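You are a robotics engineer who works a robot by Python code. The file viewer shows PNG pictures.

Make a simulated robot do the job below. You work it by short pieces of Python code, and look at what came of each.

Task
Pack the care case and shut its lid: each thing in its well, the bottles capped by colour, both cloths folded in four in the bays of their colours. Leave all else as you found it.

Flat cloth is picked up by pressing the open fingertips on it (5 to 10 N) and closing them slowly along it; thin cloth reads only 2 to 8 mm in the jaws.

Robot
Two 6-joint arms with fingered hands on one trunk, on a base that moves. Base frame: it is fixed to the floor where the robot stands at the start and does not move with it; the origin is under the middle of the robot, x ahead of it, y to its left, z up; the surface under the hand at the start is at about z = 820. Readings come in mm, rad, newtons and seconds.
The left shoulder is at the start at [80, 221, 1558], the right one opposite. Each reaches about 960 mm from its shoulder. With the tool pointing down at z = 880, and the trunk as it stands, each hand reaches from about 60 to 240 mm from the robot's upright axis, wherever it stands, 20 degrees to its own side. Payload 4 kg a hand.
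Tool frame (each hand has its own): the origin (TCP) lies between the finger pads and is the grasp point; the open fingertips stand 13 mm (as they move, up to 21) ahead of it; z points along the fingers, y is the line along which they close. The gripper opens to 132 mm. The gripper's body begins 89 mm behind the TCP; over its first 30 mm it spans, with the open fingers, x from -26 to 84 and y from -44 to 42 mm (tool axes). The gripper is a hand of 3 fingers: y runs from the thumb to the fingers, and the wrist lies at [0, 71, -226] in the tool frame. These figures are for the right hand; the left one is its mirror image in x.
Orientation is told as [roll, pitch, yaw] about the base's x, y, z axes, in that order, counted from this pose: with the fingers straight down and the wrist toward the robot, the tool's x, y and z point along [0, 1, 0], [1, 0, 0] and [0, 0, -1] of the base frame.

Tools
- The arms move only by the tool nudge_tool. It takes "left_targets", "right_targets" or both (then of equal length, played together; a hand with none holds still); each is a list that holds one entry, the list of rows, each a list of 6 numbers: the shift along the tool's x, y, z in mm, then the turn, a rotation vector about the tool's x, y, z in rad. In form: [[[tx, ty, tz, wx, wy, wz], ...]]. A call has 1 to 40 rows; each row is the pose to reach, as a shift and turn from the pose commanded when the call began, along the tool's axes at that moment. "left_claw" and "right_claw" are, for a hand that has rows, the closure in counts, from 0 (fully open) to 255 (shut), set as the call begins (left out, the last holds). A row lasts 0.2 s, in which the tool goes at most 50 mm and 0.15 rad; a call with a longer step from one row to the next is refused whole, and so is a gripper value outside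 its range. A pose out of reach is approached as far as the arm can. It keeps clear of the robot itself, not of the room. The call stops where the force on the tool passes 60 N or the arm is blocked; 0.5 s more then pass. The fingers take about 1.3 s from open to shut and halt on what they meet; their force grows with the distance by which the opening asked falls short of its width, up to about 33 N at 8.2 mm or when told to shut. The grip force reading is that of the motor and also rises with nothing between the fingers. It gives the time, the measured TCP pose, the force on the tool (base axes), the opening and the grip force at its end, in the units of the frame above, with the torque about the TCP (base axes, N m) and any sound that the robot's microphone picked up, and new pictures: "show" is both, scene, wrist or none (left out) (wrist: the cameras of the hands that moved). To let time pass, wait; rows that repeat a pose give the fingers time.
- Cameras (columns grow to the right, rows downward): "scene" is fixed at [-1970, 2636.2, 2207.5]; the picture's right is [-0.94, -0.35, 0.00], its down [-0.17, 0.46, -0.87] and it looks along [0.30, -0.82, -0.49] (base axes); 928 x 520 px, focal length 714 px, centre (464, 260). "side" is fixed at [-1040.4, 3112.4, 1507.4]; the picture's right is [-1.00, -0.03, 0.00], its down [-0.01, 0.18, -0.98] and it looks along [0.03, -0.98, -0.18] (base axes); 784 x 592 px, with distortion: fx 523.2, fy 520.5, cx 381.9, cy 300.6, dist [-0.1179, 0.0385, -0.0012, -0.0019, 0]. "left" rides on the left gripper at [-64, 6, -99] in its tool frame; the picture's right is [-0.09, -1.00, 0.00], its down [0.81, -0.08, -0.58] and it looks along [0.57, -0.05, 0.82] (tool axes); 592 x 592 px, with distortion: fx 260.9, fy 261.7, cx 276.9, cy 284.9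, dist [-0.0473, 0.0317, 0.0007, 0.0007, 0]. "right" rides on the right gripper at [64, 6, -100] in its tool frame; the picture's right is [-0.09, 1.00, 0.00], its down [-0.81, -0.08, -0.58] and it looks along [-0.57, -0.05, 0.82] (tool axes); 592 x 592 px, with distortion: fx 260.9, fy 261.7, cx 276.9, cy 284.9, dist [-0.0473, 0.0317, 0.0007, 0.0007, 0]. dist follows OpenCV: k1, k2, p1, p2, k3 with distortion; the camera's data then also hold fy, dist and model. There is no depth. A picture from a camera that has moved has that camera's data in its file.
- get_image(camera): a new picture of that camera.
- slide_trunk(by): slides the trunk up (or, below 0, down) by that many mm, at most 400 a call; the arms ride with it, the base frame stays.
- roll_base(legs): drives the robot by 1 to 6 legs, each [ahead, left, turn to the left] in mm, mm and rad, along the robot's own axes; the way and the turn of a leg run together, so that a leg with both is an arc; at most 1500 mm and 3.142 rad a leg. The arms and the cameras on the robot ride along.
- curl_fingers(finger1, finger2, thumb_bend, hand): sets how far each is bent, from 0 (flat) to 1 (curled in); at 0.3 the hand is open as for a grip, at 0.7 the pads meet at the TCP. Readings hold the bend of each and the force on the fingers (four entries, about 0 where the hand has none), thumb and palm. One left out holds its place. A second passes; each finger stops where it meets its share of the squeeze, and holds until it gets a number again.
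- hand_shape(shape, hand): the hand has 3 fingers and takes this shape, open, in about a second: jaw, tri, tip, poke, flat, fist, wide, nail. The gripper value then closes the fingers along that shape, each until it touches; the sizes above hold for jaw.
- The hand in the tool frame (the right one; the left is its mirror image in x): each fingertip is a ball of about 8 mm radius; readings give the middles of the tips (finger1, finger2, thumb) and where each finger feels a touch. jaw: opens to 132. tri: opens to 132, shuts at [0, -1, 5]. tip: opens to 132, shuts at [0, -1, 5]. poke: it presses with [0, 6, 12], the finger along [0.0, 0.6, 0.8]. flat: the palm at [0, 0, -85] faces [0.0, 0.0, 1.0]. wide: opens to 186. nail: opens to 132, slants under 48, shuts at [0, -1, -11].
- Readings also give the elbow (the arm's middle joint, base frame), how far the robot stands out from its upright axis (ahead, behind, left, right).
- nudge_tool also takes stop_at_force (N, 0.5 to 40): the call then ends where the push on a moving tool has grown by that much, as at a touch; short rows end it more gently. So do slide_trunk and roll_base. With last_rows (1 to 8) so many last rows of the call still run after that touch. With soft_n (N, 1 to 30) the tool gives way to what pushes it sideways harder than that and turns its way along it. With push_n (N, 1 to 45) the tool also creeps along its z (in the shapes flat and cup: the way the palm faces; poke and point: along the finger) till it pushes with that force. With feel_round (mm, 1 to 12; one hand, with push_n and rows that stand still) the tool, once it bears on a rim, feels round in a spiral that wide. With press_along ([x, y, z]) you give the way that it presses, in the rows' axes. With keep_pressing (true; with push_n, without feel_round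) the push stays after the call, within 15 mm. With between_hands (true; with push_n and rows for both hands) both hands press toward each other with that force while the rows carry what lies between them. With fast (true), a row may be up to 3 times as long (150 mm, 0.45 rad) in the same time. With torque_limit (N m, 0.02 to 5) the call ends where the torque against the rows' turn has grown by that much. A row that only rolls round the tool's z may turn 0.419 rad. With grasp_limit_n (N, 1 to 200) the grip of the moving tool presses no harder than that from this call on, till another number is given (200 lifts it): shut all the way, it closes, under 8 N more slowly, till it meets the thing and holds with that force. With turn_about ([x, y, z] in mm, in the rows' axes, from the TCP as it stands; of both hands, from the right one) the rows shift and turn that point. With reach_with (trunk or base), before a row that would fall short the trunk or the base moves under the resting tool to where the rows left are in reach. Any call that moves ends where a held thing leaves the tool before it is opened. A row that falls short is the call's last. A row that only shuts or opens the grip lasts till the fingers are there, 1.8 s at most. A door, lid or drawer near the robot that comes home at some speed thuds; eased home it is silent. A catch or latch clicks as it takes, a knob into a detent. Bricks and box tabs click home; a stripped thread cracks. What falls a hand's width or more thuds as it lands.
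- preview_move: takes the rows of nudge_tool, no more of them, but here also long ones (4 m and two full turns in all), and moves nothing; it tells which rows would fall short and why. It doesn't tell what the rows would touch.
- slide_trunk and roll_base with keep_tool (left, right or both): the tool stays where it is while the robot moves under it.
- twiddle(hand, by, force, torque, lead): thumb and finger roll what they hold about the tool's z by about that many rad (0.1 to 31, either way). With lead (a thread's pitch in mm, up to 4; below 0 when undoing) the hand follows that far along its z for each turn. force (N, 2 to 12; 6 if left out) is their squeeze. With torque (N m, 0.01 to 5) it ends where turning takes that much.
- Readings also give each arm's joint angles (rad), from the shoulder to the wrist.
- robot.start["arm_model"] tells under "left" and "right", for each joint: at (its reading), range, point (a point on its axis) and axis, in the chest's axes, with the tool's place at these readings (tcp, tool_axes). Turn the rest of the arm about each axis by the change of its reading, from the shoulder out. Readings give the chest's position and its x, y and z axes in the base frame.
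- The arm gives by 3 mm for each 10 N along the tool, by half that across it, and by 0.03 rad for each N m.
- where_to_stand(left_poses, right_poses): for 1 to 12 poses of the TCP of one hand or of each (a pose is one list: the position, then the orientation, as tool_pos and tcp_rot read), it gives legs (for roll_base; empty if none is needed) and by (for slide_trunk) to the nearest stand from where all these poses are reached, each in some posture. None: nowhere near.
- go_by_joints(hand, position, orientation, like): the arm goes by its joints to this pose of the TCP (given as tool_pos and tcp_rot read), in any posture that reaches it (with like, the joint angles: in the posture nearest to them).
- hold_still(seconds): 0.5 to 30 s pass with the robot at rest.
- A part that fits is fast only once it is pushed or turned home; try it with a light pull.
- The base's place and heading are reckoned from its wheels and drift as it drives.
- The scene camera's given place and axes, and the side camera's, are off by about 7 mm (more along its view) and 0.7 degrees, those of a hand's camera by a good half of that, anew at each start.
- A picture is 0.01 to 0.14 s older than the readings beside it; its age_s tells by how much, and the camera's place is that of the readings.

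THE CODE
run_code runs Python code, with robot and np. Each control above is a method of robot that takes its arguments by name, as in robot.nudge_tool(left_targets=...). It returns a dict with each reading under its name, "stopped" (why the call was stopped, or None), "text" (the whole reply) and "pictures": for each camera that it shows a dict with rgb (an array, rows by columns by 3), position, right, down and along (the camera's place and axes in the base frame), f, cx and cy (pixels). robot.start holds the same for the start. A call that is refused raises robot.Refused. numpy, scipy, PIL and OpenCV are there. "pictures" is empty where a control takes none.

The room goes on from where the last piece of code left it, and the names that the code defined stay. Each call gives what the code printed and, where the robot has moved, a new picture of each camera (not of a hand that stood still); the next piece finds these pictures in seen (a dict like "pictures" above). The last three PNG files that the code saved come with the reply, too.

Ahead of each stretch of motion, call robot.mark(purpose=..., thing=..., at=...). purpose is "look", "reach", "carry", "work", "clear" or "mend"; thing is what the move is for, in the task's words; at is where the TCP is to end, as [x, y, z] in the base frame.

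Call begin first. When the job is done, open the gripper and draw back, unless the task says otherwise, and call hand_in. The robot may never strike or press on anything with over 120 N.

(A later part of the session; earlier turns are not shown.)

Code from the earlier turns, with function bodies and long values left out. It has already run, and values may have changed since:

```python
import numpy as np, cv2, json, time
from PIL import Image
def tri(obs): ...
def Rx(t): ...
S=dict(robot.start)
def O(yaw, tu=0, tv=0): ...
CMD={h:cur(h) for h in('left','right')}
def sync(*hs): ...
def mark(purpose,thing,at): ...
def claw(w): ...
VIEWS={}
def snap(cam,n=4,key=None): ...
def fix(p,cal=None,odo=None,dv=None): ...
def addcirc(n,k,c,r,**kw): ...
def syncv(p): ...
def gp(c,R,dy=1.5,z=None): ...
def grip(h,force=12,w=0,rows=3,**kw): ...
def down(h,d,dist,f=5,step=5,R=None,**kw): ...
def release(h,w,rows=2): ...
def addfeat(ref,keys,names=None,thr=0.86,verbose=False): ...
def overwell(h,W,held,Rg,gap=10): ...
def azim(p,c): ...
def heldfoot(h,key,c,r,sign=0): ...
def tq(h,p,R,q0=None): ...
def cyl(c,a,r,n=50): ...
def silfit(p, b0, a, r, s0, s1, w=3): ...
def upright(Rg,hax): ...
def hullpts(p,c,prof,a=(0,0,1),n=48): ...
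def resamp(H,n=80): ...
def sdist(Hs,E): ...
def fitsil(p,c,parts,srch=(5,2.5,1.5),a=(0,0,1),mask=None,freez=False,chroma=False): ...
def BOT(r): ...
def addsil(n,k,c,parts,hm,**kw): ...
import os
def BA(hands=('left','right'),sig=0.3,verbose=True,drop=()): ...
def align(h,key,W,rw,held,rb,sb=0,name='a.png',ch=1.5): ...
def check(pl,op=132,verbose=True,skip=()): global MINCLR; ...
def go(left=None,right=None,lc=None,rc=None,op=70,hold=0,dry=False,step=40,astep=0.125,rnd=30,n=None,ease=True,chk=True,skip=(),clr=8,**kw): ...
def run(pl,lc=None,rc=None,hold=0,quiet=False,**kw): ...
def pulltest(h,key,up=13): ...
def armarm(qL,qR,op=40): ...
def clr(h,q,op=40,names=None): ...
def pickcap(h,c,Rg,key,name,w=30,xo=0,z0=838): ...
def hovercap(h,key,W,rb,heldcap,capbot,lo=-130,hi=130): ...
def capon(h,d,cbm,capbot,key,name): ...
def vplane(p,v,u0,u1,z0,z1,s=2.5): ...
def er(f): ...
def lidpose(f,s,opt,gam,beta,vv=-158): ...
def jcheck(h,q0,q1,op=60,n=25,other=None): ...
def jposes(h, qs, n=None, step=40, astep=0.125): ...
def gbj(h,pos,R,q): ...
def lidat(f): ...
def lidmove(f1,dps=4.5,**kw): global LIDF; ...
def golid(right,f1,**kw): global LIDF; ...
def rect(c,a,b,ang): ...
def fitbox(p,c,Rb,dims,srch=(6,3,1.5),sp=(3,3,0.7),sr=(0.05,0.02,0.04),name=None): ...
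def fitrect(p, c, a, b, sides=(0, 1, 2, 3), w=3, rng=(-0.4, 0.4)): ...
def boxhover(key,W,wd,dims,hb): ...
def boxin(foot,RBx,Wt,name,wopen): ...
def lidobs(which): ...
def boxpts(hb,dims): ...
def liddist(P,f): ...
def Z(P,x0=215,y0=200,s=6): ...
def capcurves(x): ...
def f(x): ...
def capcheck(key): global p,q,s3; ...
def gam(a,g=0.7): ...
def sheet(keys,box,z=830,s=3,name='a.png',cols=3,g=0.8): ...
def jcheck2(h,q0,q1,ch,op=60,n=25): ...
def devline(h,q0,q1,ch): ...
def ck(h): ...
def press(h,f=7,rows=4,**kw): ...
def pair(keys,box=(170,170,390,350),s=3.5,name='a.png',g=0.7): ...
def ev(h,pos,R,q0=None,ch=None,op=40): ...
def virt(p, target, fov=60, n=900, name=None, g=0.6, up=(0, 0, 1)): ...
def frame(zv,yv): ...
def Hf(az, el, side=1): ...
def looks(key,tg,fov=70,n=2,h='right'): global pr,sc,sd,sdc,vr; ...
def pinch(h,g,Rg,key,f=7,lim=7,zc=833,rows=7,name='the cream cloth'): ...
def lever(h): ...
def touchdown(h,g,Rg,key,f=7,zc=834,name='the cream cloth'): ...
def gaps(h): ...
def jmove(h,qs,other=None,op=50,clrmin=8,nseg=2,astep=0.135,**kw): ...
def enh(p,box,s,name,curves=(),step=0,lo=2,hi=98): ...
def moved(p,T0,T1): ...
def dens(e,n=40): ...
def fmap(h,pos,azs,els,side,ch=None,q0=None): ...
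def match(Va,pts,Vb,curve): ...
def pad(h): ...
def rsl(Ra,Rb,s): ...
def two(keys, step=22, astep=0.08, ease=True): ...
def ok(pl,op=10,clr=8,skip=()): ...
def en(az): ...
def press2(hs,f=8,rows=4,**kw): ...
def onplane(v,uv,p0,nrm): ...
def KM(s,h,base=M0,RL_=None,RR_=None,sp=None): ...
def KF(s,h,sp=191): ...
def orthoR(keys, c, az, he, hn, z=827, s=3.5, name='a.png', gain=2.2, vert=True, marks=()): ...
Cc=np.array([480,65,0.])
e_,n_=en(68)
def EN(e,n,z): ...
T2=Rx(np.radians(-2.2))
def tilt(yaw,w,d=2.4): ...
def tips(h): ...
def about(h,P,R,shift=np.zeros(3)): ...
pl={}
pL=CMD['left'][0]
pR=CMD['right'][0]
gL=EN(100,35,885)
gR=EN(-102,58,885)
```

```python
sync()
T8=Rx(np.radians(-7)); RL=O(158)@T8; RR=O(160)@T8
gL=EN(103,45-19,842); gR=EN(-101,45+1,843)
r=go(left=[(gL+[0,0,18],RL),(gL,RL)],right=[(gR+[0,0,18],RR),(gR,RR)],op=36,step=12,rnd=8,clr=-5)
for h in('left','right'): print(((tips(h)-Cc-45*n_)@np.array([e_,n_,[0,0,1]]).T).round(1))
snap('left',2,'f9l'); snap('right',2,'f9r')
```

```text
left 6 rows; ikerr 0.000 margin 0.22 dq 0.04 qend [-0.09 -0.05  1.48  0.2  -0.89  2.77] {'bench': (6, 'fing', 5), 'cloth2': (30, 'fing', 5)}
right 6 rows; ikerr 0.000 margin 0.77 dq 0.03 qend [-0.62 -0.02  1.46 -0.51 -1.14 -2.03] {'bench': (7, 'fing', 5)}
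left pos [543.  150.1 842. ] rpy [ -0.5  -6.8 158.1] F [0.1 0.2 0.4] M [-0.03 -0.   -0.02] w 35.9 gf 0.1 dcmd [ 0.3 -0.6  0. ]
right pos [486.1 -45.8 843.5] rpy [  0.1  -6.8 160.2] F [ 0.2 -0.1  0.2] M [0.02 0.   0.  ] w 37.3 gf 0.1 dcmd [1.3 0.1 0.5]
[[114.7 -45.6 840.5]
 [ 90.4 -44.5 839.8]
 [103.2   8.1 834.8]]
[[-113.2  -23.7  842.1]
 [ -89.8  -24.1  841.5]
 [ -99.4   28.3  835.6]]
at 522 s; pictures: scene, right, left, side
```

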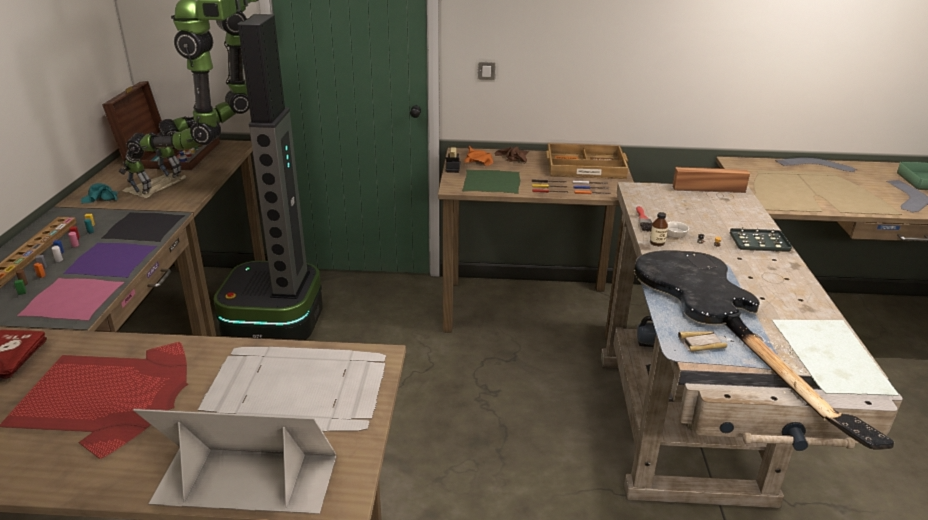

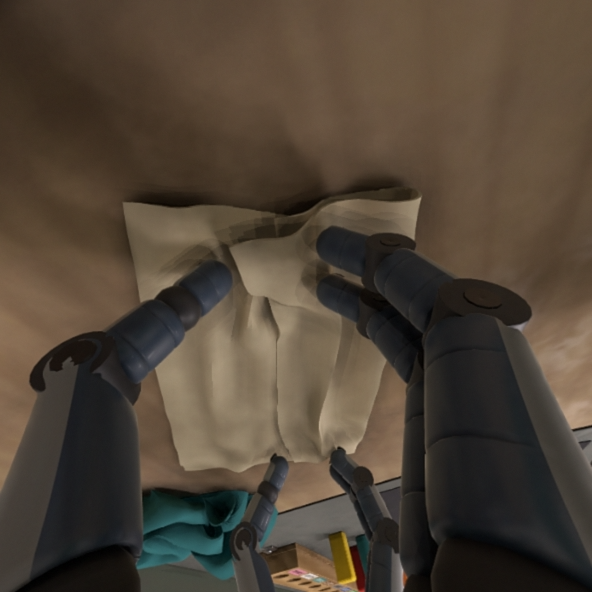

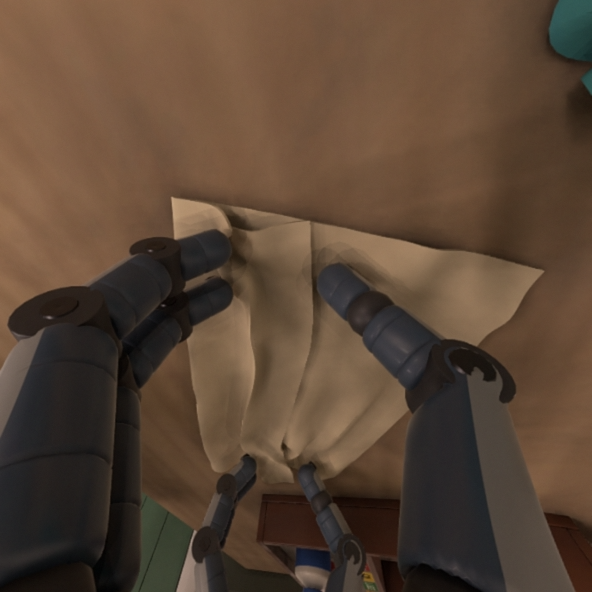

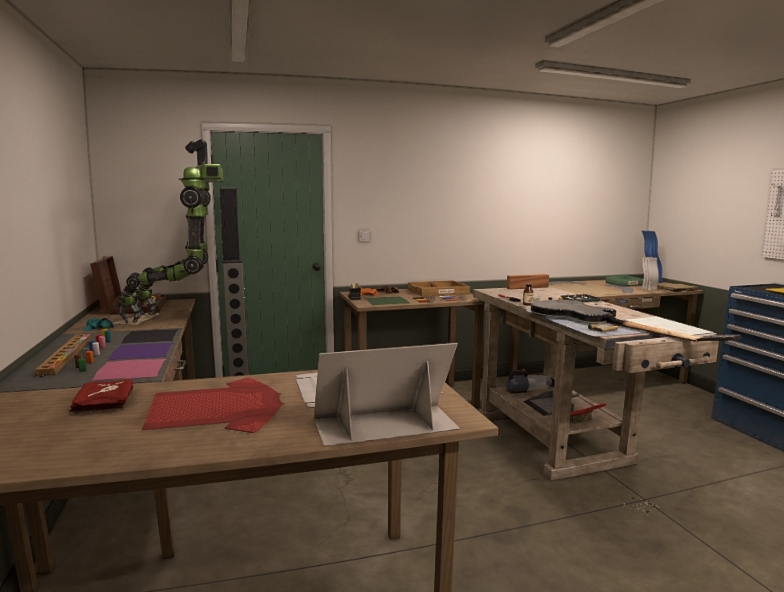

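```python
dz=[1.5,2,2.3,2.6,2.8,3,3,3]
r=run({'left':[(gL-[0,0,k],RL) for k in dz],'right':[(gR-[0,0,k+0.7],RR) for k in dz]},lc=255,rc=255,grasp_limit_n=7)
print(gaps('left'),gaps('right'))
snap('left',3,'g0l'); snap('right',3,'g0r')
def closeups(kl,kr,fov=60,name='a.png'):
    ims=[]
    for k in(kl,kr):
        V=fix(VIEWS[k]); t,R=VIEWS[k]['tcp']
        v=virt(V,t+R[:,2]*8,fov,760,'t.png',g=0.6,up=-R[:,0]*(1 if k[-1]=='r' else -1)); VIEWS[k+'z']=v
        I=np.array(Image.open('t.png').convert('RGB')).astype(float); ims.append(np.clip((I-45)*1.7,0,255).astype(np.uint8))
    Image.fromarray(np.hstack(ims)).save(name); os.remove('t.png')
closeups('g0l','g0r')
```

```text
left pos [542.4 149.8 840.1] rpy [ -0.5  -6.9 158.1] F [0.  0.4 1.1] M [ 0.04 -0.02  0.03] w 0.0 gf 7.3 dcmd [-0.3 -1.   1.1]
right pos [485.  -46.4 840.4] rpy [  0.1  -6.8 160.2] F [0.2 0.2 0.9] M [ 0.01 -0.03  0.03] w 0.1 gf 6.5 dcmd [ 0.1 -0.5  1.1]
[12.  11.3] [15.9 16. ]
at 525 s; pictures: scene, right, left, side, a.png
```

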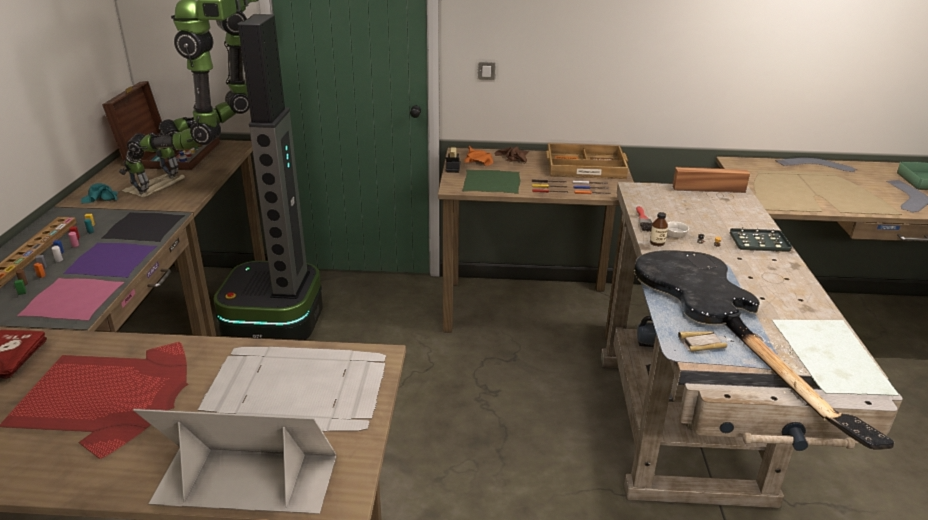

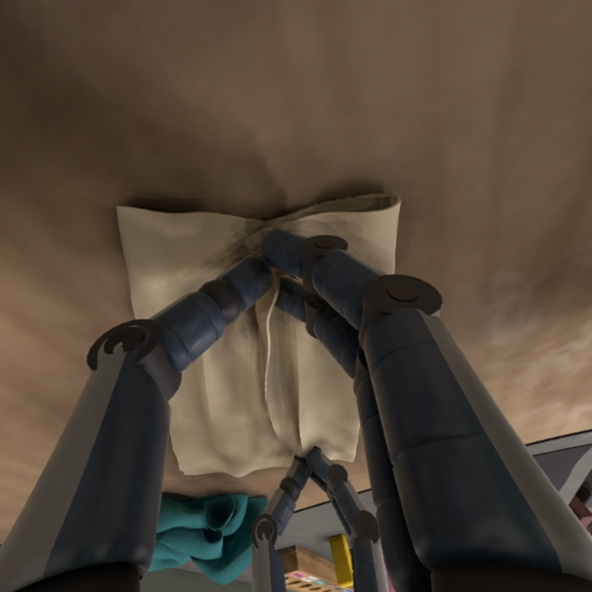

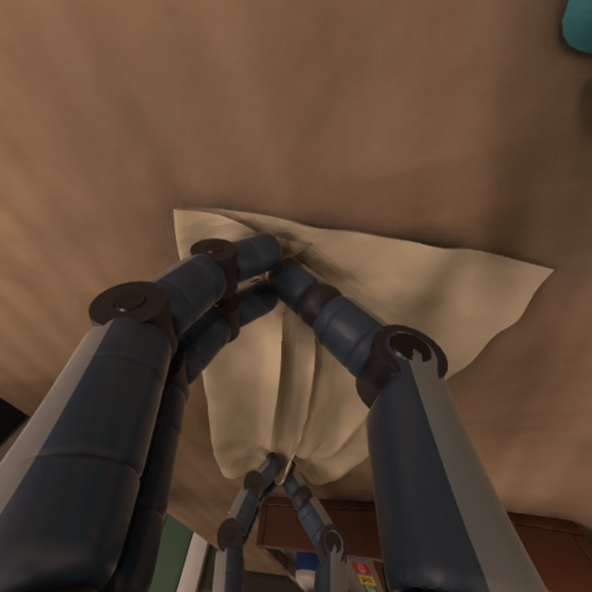

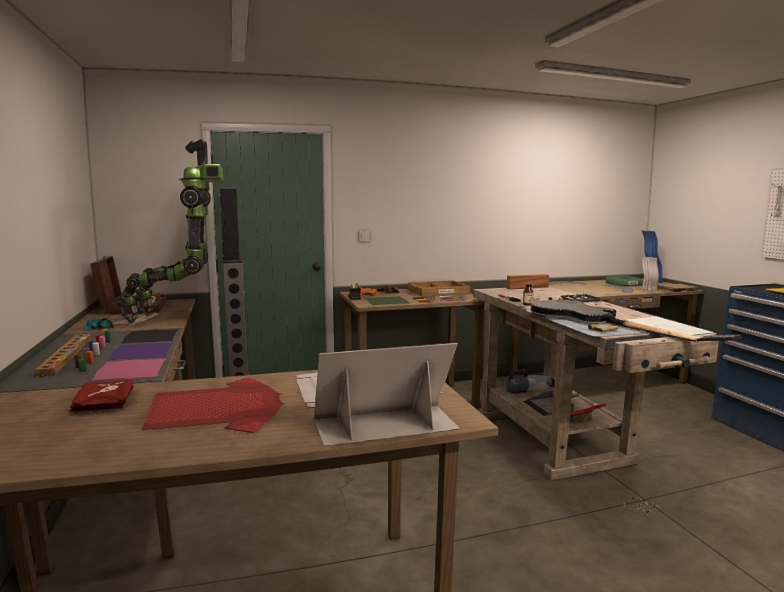

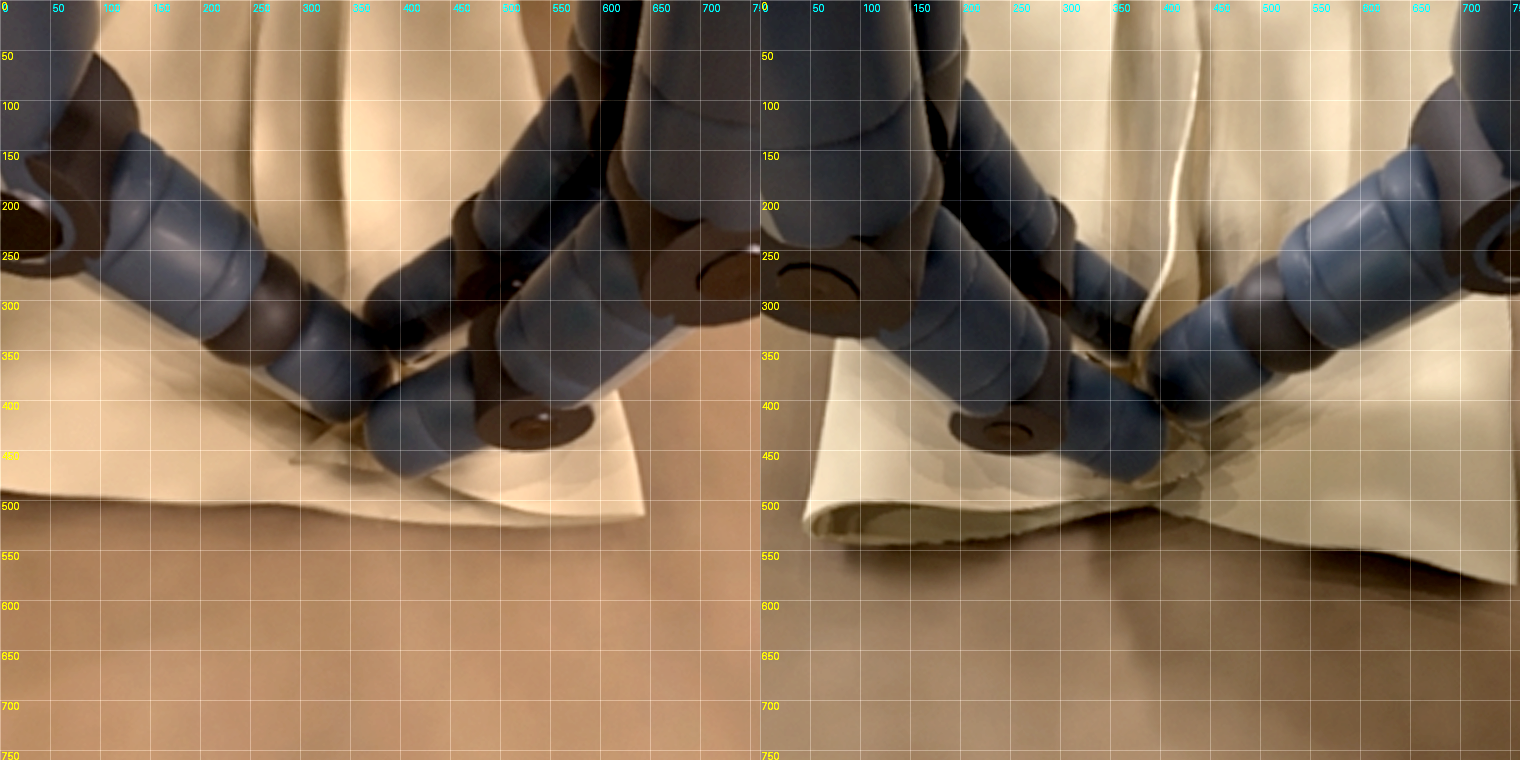

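```python
pl={h:[(CMD[h][0]+np.array([0,0,k])+(-1 if h=='left' else 1)*min(2,k/8)*e_-0.25*k*n_,CMD[h][1]) for k in(6,13,22,32,38)] for h in('left','right')}
r=run(pl); print(gaps('left'),gaps('right'))
snap('left',2,'g1l'); snap('right',2,'g1r'); closeups('g1l','g1r',75)
```

```text
left pos [532.5 151.4 876.9] rpy [ -0.5  -6.8 158.1] F [ 0.5 -0.7 -0.2] M [-0.    0.02  0.05] w 0.0 gf 7.4 dcmd [-0.6 -1.1 -0.1]
right pos [477.3 -40.6 877.3] rpy [  0.1  -6.6 160.2] F [ 0.2 -0.2 -0.2] M [ 0.02 -0.02  0.01] w 0.1 gf 7.7 dcmd [ 0.6 -0.1  0. ]
[9.3 8.6] [11.9 13.4]
at 527 s; pictures: scene, right, left, side, a.png
```

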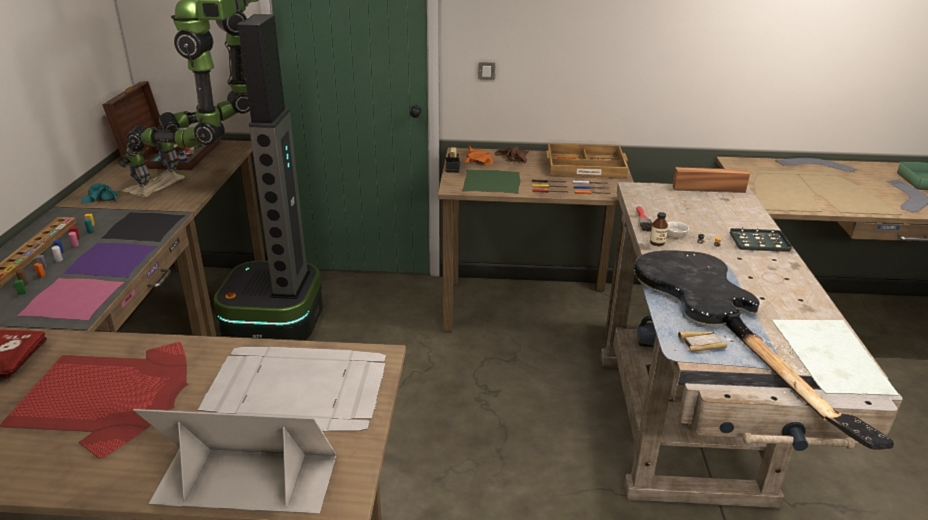

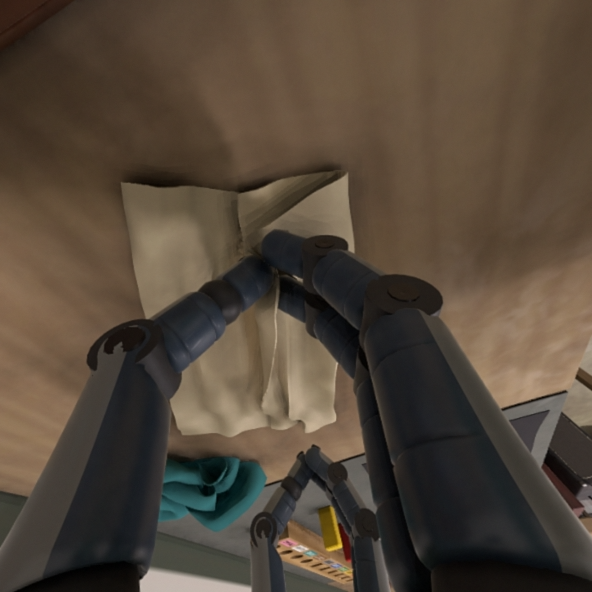

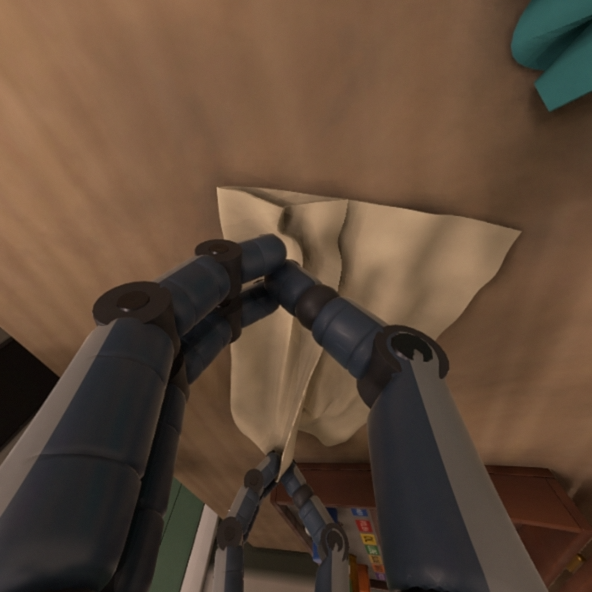

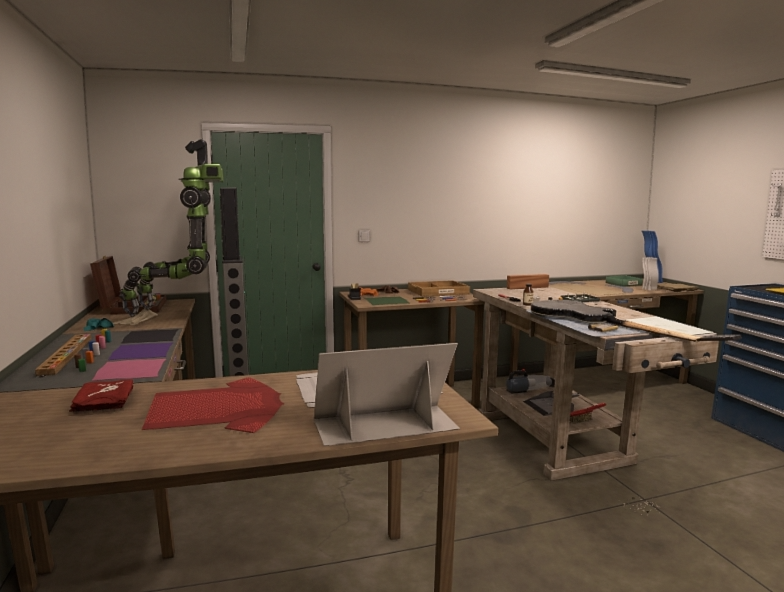

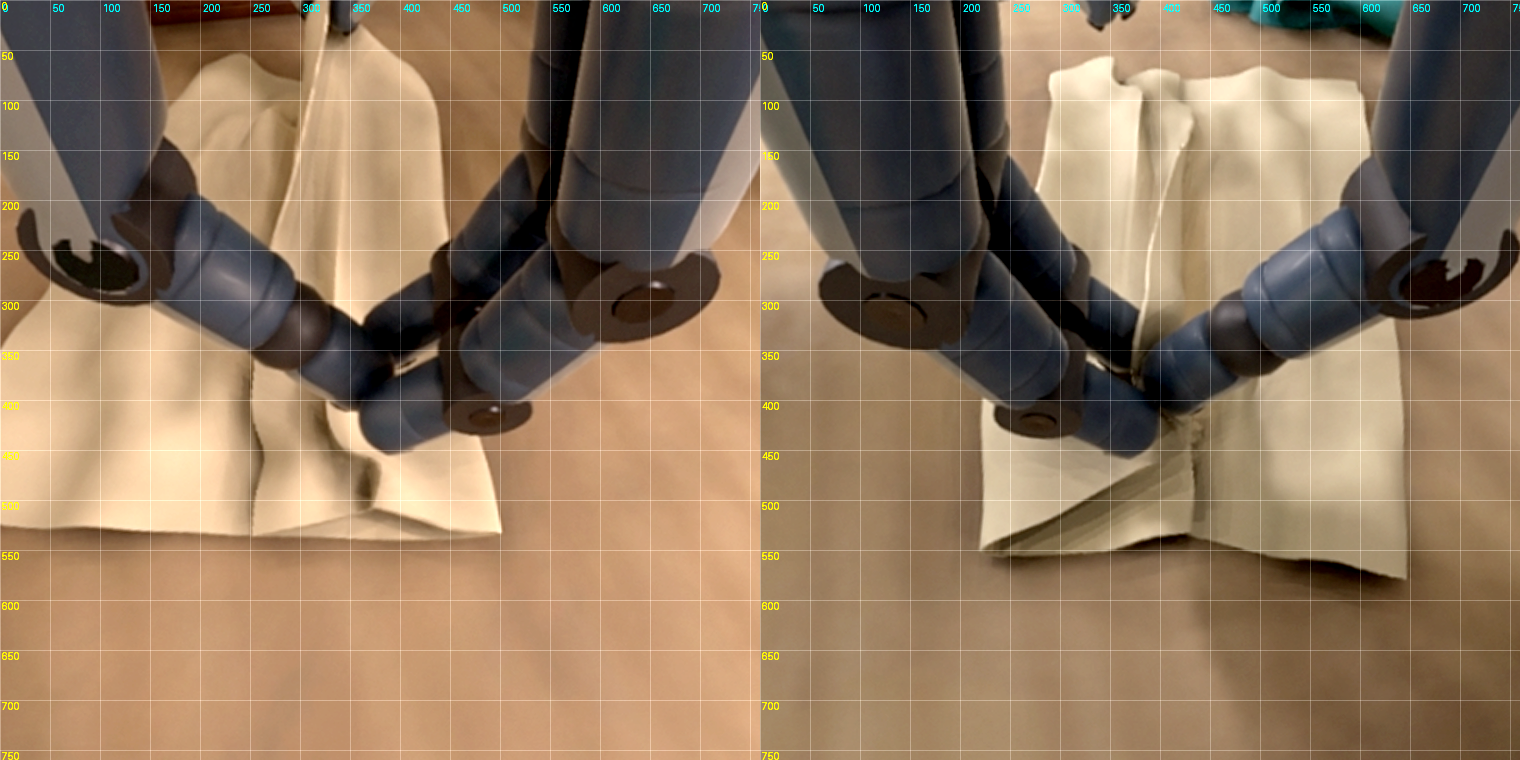

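```python
Cd=Cc+45*n_
def EN(e,n,z): return np.r_[(Cd+e*e_+n*n_)[:2],z]
def enz(p): return ((np.array(p)-np.r_[Cd[:2],0])@np.array([e_,n_,[0,0,1]]).T).round(1)
mark('mend','the cream cloth',EN(-103,-45,905))
r=go(right=[(EN(-103,-42,906),O(160)@T2)],left=[(EN(85,22,885),O(154)@T8)],op=36,lc=claw(40),step=12)
print(gaps('right'))
snap('left',3,'g2l'); snap('right',3,'g2r')
orthoR(['g2l','g2r'],Cd,68,160,100,z=824,s=3.6,marks=list(tips('left'))+list(tips('right')))
```

```text
left 7 rows; ikerr 0.000 margin 0.20 dq 0.03 qend [-0.16  0.03  1.52  0.19 -1.01  2.8 ] {'bench': (42, 'fing', 0), 'cloth2': (18, 'fing', 6)}
right 7 rows; ikerr 0.000 margin 0.67 dq 0.03 qend [-0.77 -0.13  1.75 -0.6  -1.34 -1.96] {}
 arm-arm (60, 'fore', 'wrist', 6)
left pos [573.9 118.9 885.4] rpy [  0.1  -7.3 154.5] F [ 0.8  0.4 -0.2] M [ 0.01  0.03 -0.01] w 40.2 gf 0.1 dcmd [-0.1  0.2  0.4]
right pos [444.2 -32.2 906.4] rpy [  0.1  -2.3 160.1] F [-0.5  0.7 -1.3] M [ 0.   -0.05  0.  ] w 0.1 gf 6.9 dcmd [ 0.  -0.6  0.4]
[11.9 13.4]
cams (e,n,h): [array([145.,  33., 148.]), array([-164.,  -43.,  173.])]
at 529 s; pictures: scene, right, left, side, a.png
```

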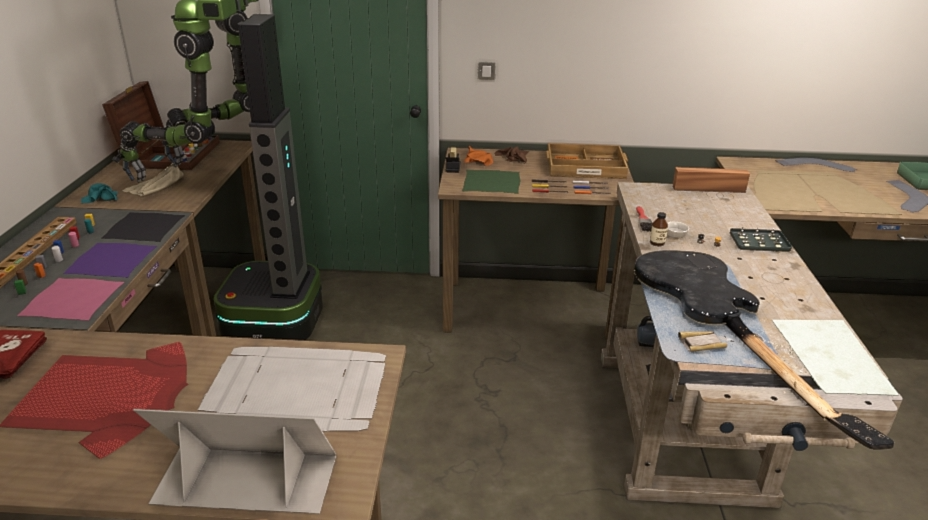

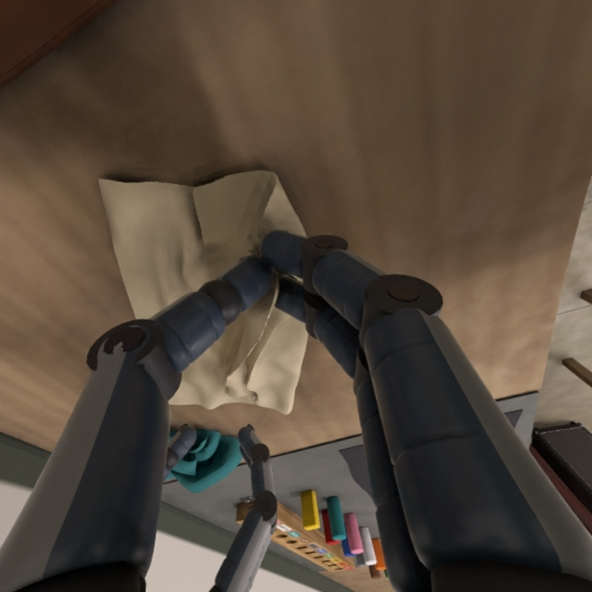

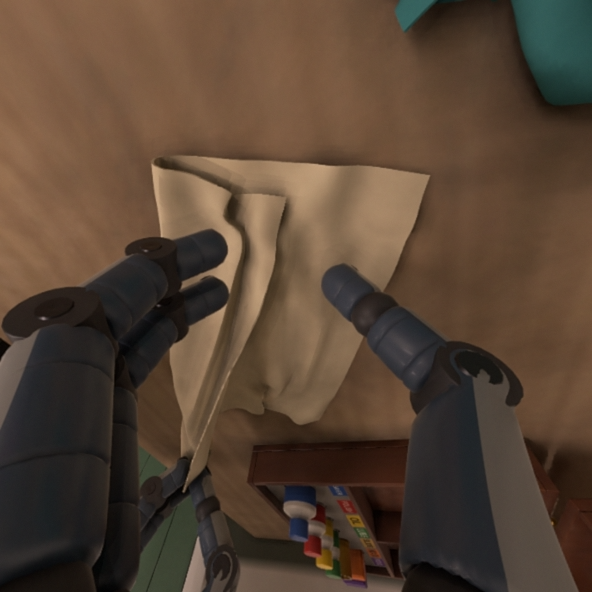

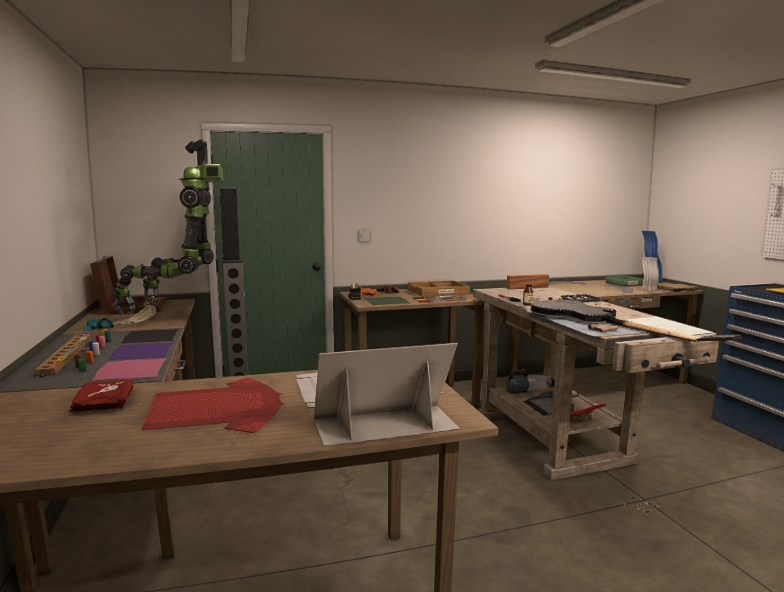

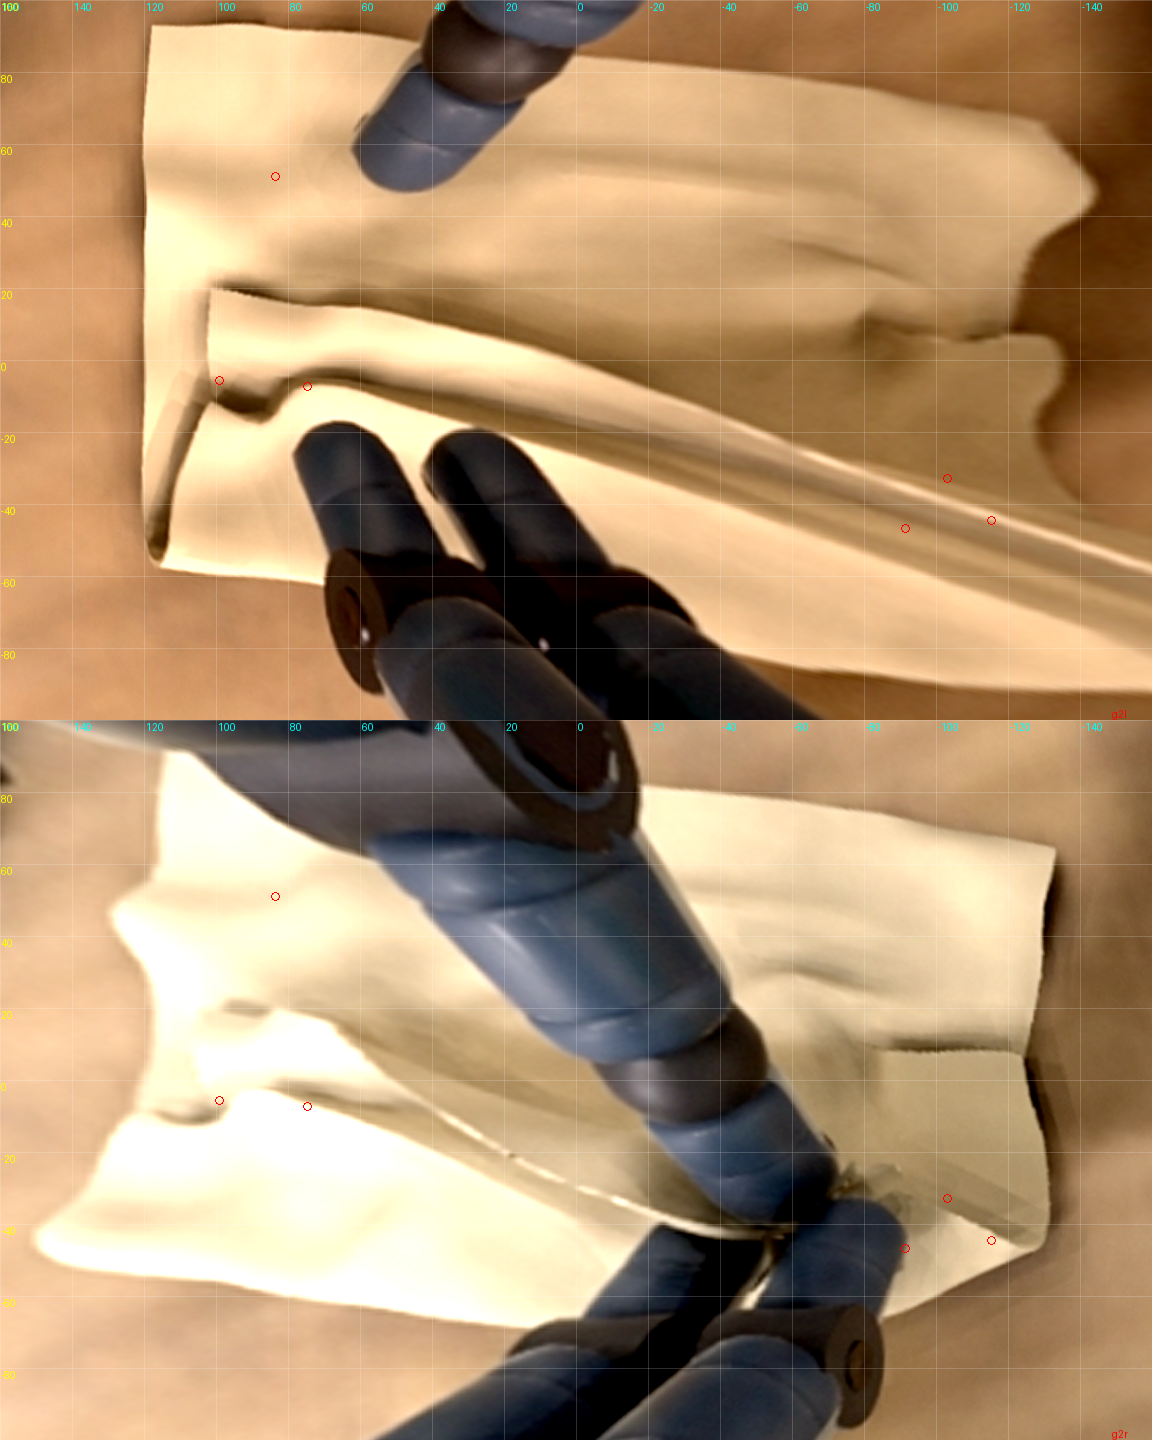

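```python
def stereo(kl,kr,cl,cr,z=824,c=None):
    A=fix(VIEWS[kl])['position']; Bp=fix(VIEWS[kr])['position']; d=dens(np.array(cr,float),30)
    for a in cl:
        pa=EN(a[0],a[1],z); da=pa-A; da/=np.linalg.norm(da); best=None
        for b in d:
            db=EN(b[0],b[1],z)-Bp; db/=np.linalg.norm(db); s=np.linalg.lstsq(np.c_[da,-db],Bp-A,rcond=None)[0]
            X=A+s[0]*da; er=np.linalg.norm(X-Bp-s[1]*db)
            if best is None or er<best[0]: best=(er,X,b)
        print(a,best[2].round(),enz(best[1]),round(best[0],1))
stereo('g2l','g2r',[(102,20),(80,16),(60,14),(40,10),(20,5),(0,-2),(-20,-10),(-40,-19)],[(104,20),(85,20),(68,15),(58,5),(50,-3),(35,-12),(20,-21),(0,-29),(-30,-40),(-55,-43)])
print()
stereo('g2l','g2r',[(102,-10),(88,-15),(75,-7),(60,-8),(40,-14),(20,-21)],[(125,-9),(103,-11),(90,-2),(75,-6),(50,-17),(20,-32),(-5,-48)])
```

```text
(102, 20) [102.  20.] [102.   20.  824.1] 0.0
(80, 16) [96. 20.] [ 83.7  17.  832.4] 0.0
(60, 14) [85. 20.] [ 67.1  15.6 836.4] 0.1
(40, 10) [85. 20.] [ 54.8  13.2 844.9] 0.8
(20, 5) [85. 20.] [ 44.   10.4 852.4] 0.7
(0, -2) [90. 20.] [ 36.1   6.7 860.8] 0.0
(-20, -10) [102.  20.] [ 31.3   3.3 870. ] 0.0
(-40, -19) [58.  5.] [  8.5  -5.4 862.8] 0.1

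(102, -10) [102. -10.] [102.  -10.  823.8] 0.0
(88, -15) [103. -11.] [ 91.  -12.5 831.8] 0.1
(75, -7) [69. -9.] [ 73.5  -7.9 820.8] 0.1
(60, -8) [90. -2.] [ 68.3  -4.  838.4] 1.5
(40, -14) [90. -2.] [ 56.2  -6.8 846.8] 0.7
(20, -21) [70. -8.] [ 39.2 -12.7 846.8] 0.0
at 529 s; pictures: none, as the robot has not moved
```

```python
RL=O(150)@Rx(np.radians(-12)); gL=EN(61,5,844.5)
mark('reach','the cream cloth',gL)
r=go(right=[(EN(-102,-44,920),O(160)@T2)],left=[(gL+[0,0,20]+4*n_,RL),(gL,RL)],op=34,lc=claw(34),step=12,rnd=8,clr=-3)
print(gaps('right'),enz(tips('left')))
snap('left',3,'g3l'); snap('right',3,'g3r'); closeups('g3l','g3r',70)
```

```text
left 7 rows; ikerr 0.000 margin 0.21 dq 0.03 qend [-0.22  0.05  1.4   0.17 -0.98  2.78] {'bench': (7, 'fing', 6), 'cloth2': (22, 'fing', 0)}
right 7 rows; ikerr 0.000 margin 0.63 dq 0.01 qend [-0.78 -0.14  1.79 -0.6  -1.37 -1.98] {}
 arm-arm (44, 'fore', 'wrist', 3)
left pos [548.6 102.5 845.5] rpy [ -0.2 -12.  150.2] F [-0.5  0.4  1.1] M [-0.01  0.01 -0.04] w 33.6 gf 0.0 dcmd [-0.6 -0.4  1. ]
right pos [442.8 -31.3 920.3] rpy [  0.1  -2.3 160.1] F [ 0.3 -0.1 -0.2] M [-0.01 -0.02  0.  ] w 0.1 gf 6.9 dcmd [ 0.1 -1.3  0.3]
[11.9 13.4] [[ 75.7 -19.4 845.4]
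 [ 51.9 -22.6 845.7]
 [ 56.5  28.4 836.7]]
at 531 s; pictures: scene, right, left, side, a.png
```

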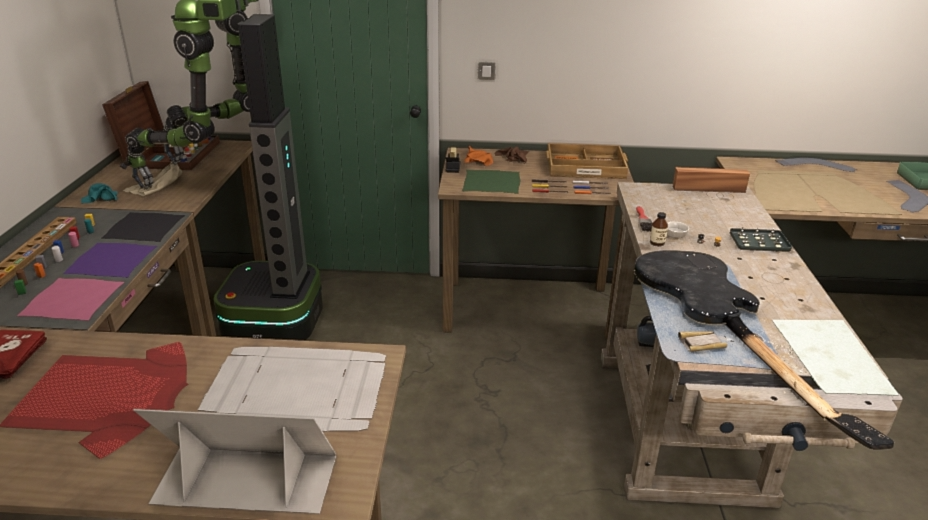

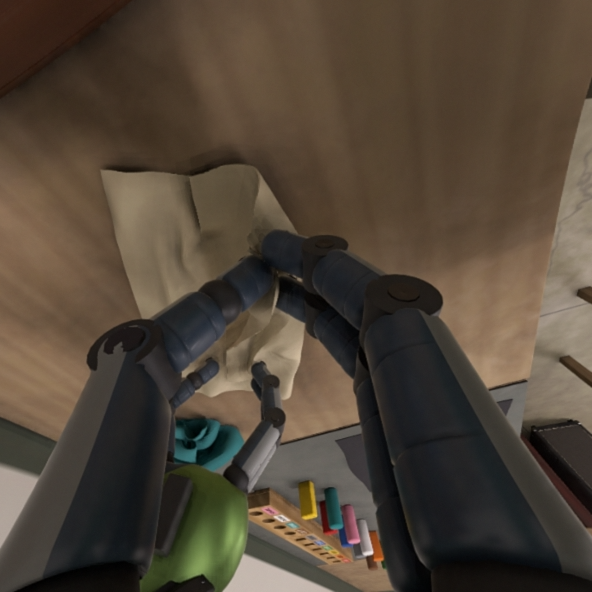

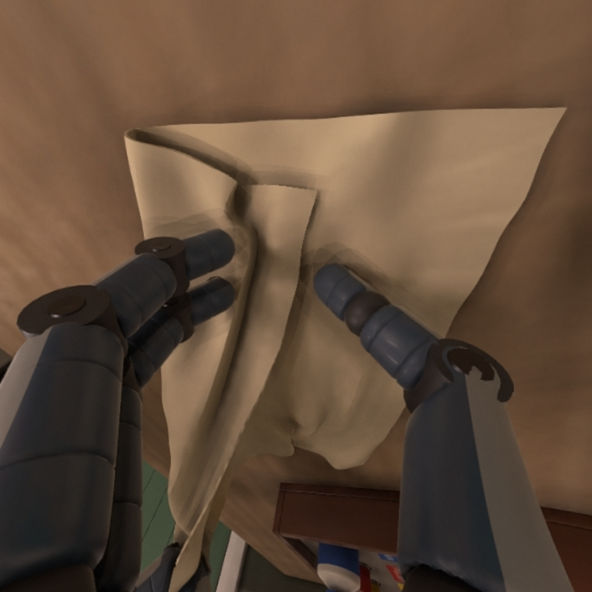

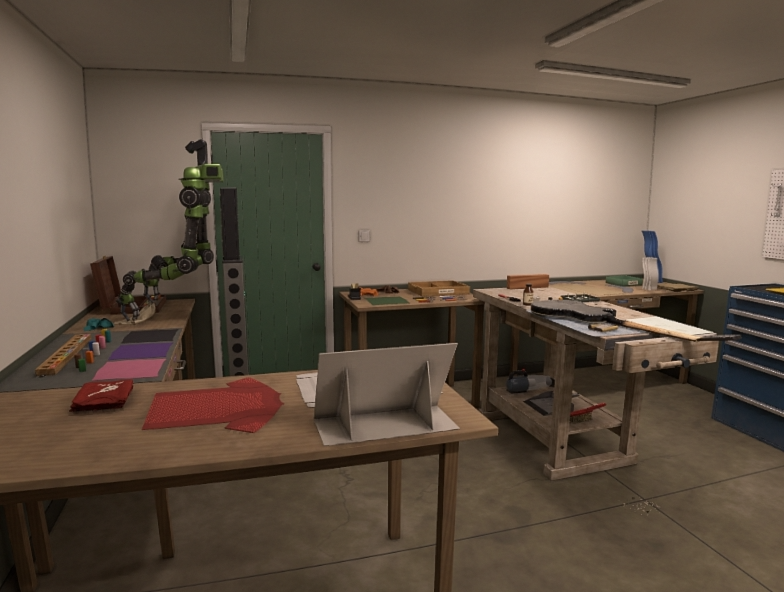

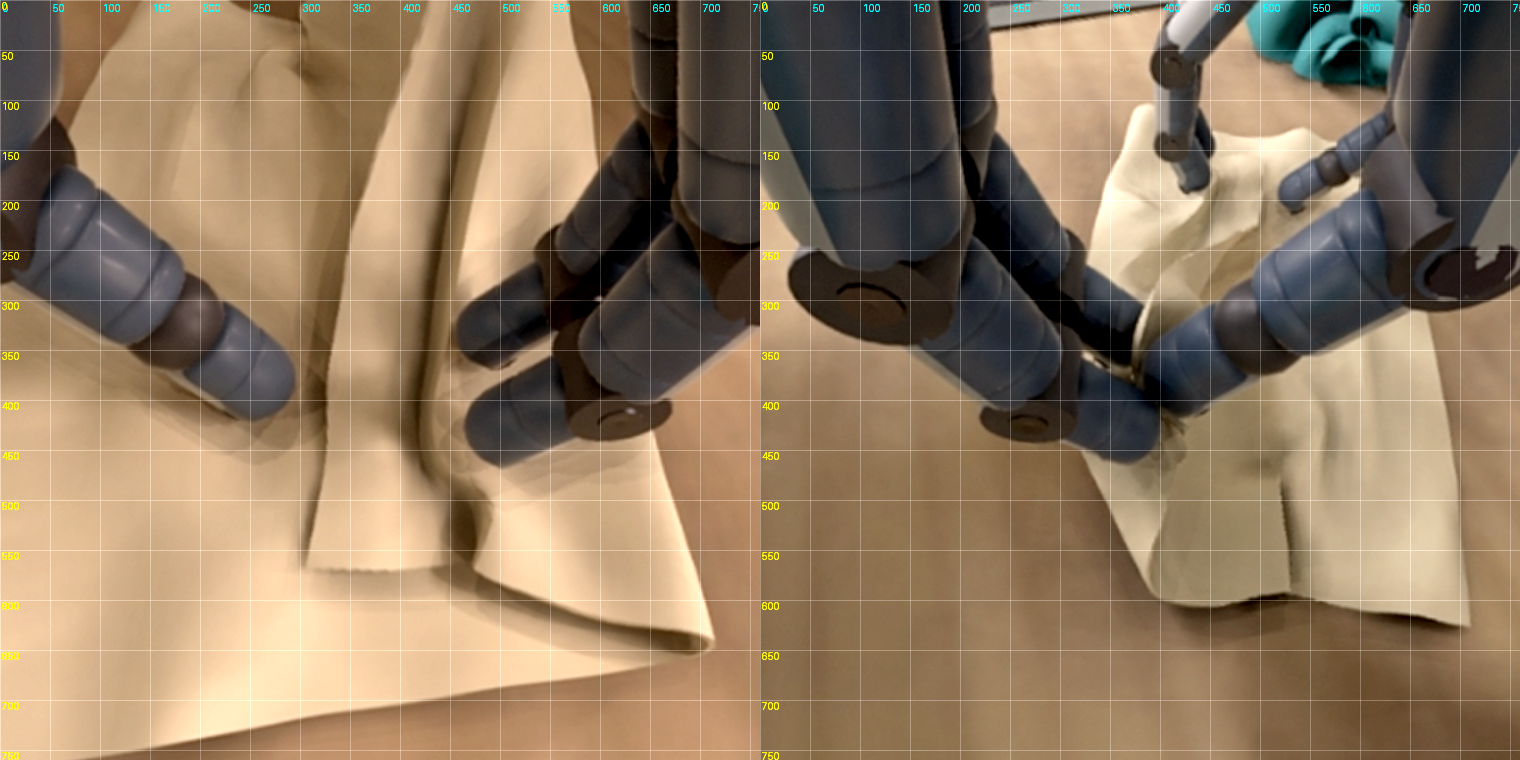

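```python
snap('right',6,'g3r'); snap('left',6,'g3l')
va=virt(fix(VIEWS['g3r']),EN(35,5,835),24,760,'t.png',g=0.7,up=e_); Ia=np.array(Image.open('t.png').convert('RGB')).astype(float)
vb=virt(fix(VIEWS['g3l']),EN(25,0,838),62,760,'t.png',g=0.7,up=-e_); Ib=np.array(Image.open('t.png').convert('RGB')).astype(float)
Image.fromarray(np.clip((np.hstack([Ia,Ib])-60)*2.3,0,255).astype(np.uint8)).save('a.png'); os.remove('t.png')
print(enz(va['position']),enz(vb['position']))
```

```text
[-163.3  -45.  1011.1] [120.4  27.6 930.9]
at 531 s; pictures: a.png
```

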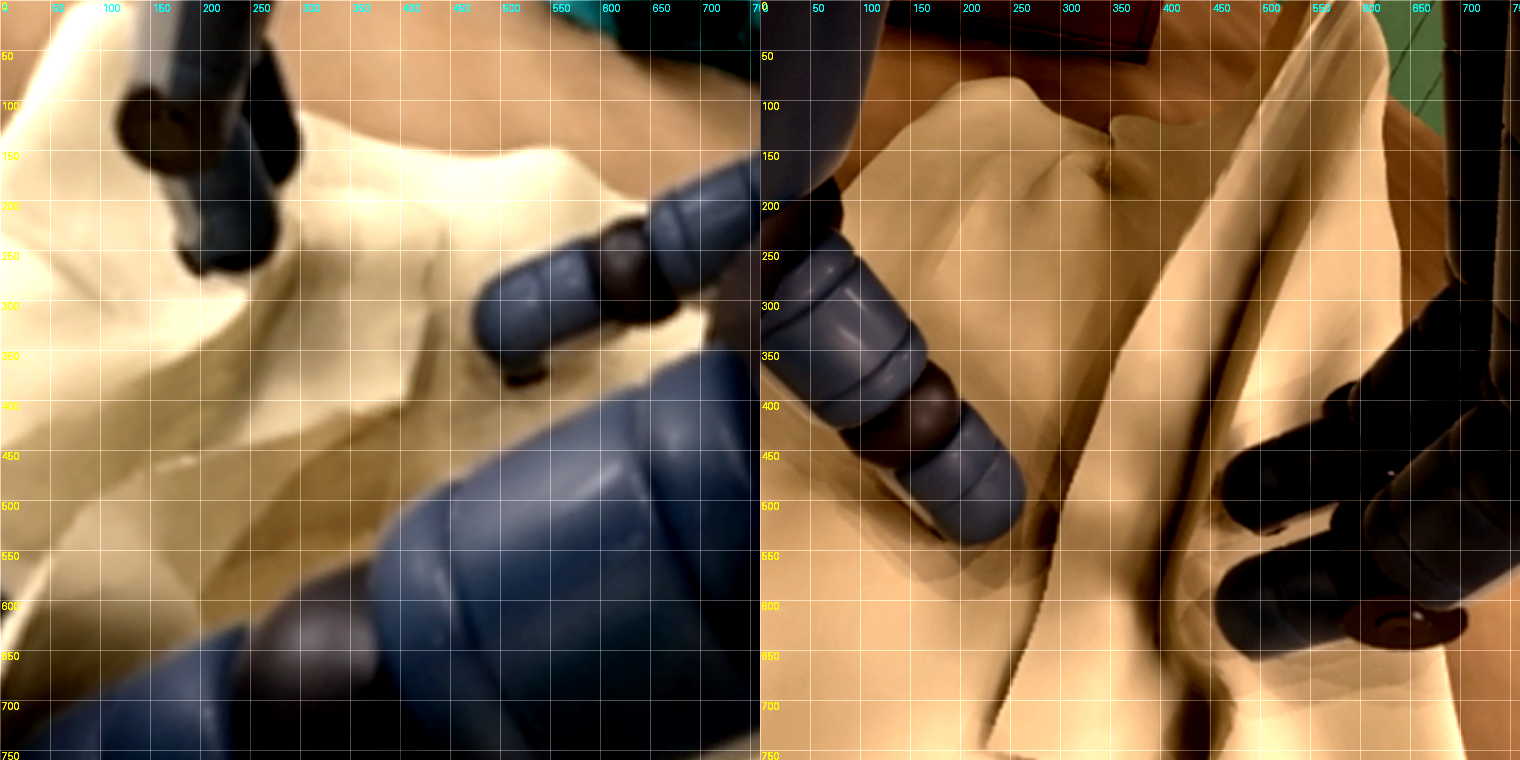

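```python
cb=[(225,745),(265,650),(290,570),(305,490),(335,410),(365,340),(420,245),(465,175),(520,90),(580,0)]
d=dens(np.array(cb,float),20)
for a in[(440,230),(425,320),(410,400),(330,420),(250,440),(150,465),(100,500),(60,555),(10,650)]:
    es=[np.abs(np.array(tri([(va,np.array(a,float)),(vb,b)])[1])).sum() for b in d]
    loc=[i for i in range(len(d)) if es[i]<=min(es[max(0,i-6):i+7]) and es[i]<14]
    print(a,[(enz(tri([(va,np.array(a,float)),(vb,d[i])])[0]).tolist(),round(es[i],1)) for i in loc])
```

```text
(440, 230) [([92.7, 19.8, 822.3], np.float64(2.0)), ([75.0, 15.4, 835.3], np.float64(0.1)), ([24.1, 2.5, 872.8], np.float64(0.2))]
(425, 320) [([54.1, 13.1, 832.6], np.float64(0.6)), ([53.5, 13.1, 833.1], np.float64(0.6)), ([26.8, 5.9, 855.0], np.float64(0.0))]
(410, 400) [([32.7, 9.3, 834.5], np.float64(8.8))]
(330, 420) [([-14.6, -11.4, 871.4], np.float64(1.0))]
(250, 440) [([-38.1, -23.5, 888.6], np.float64(1.3))]
(150, 465) []
(100, 500) []
(60, 555) []
(10, 650) []
at 531 s; pictures: none, as the robot has not moved
```

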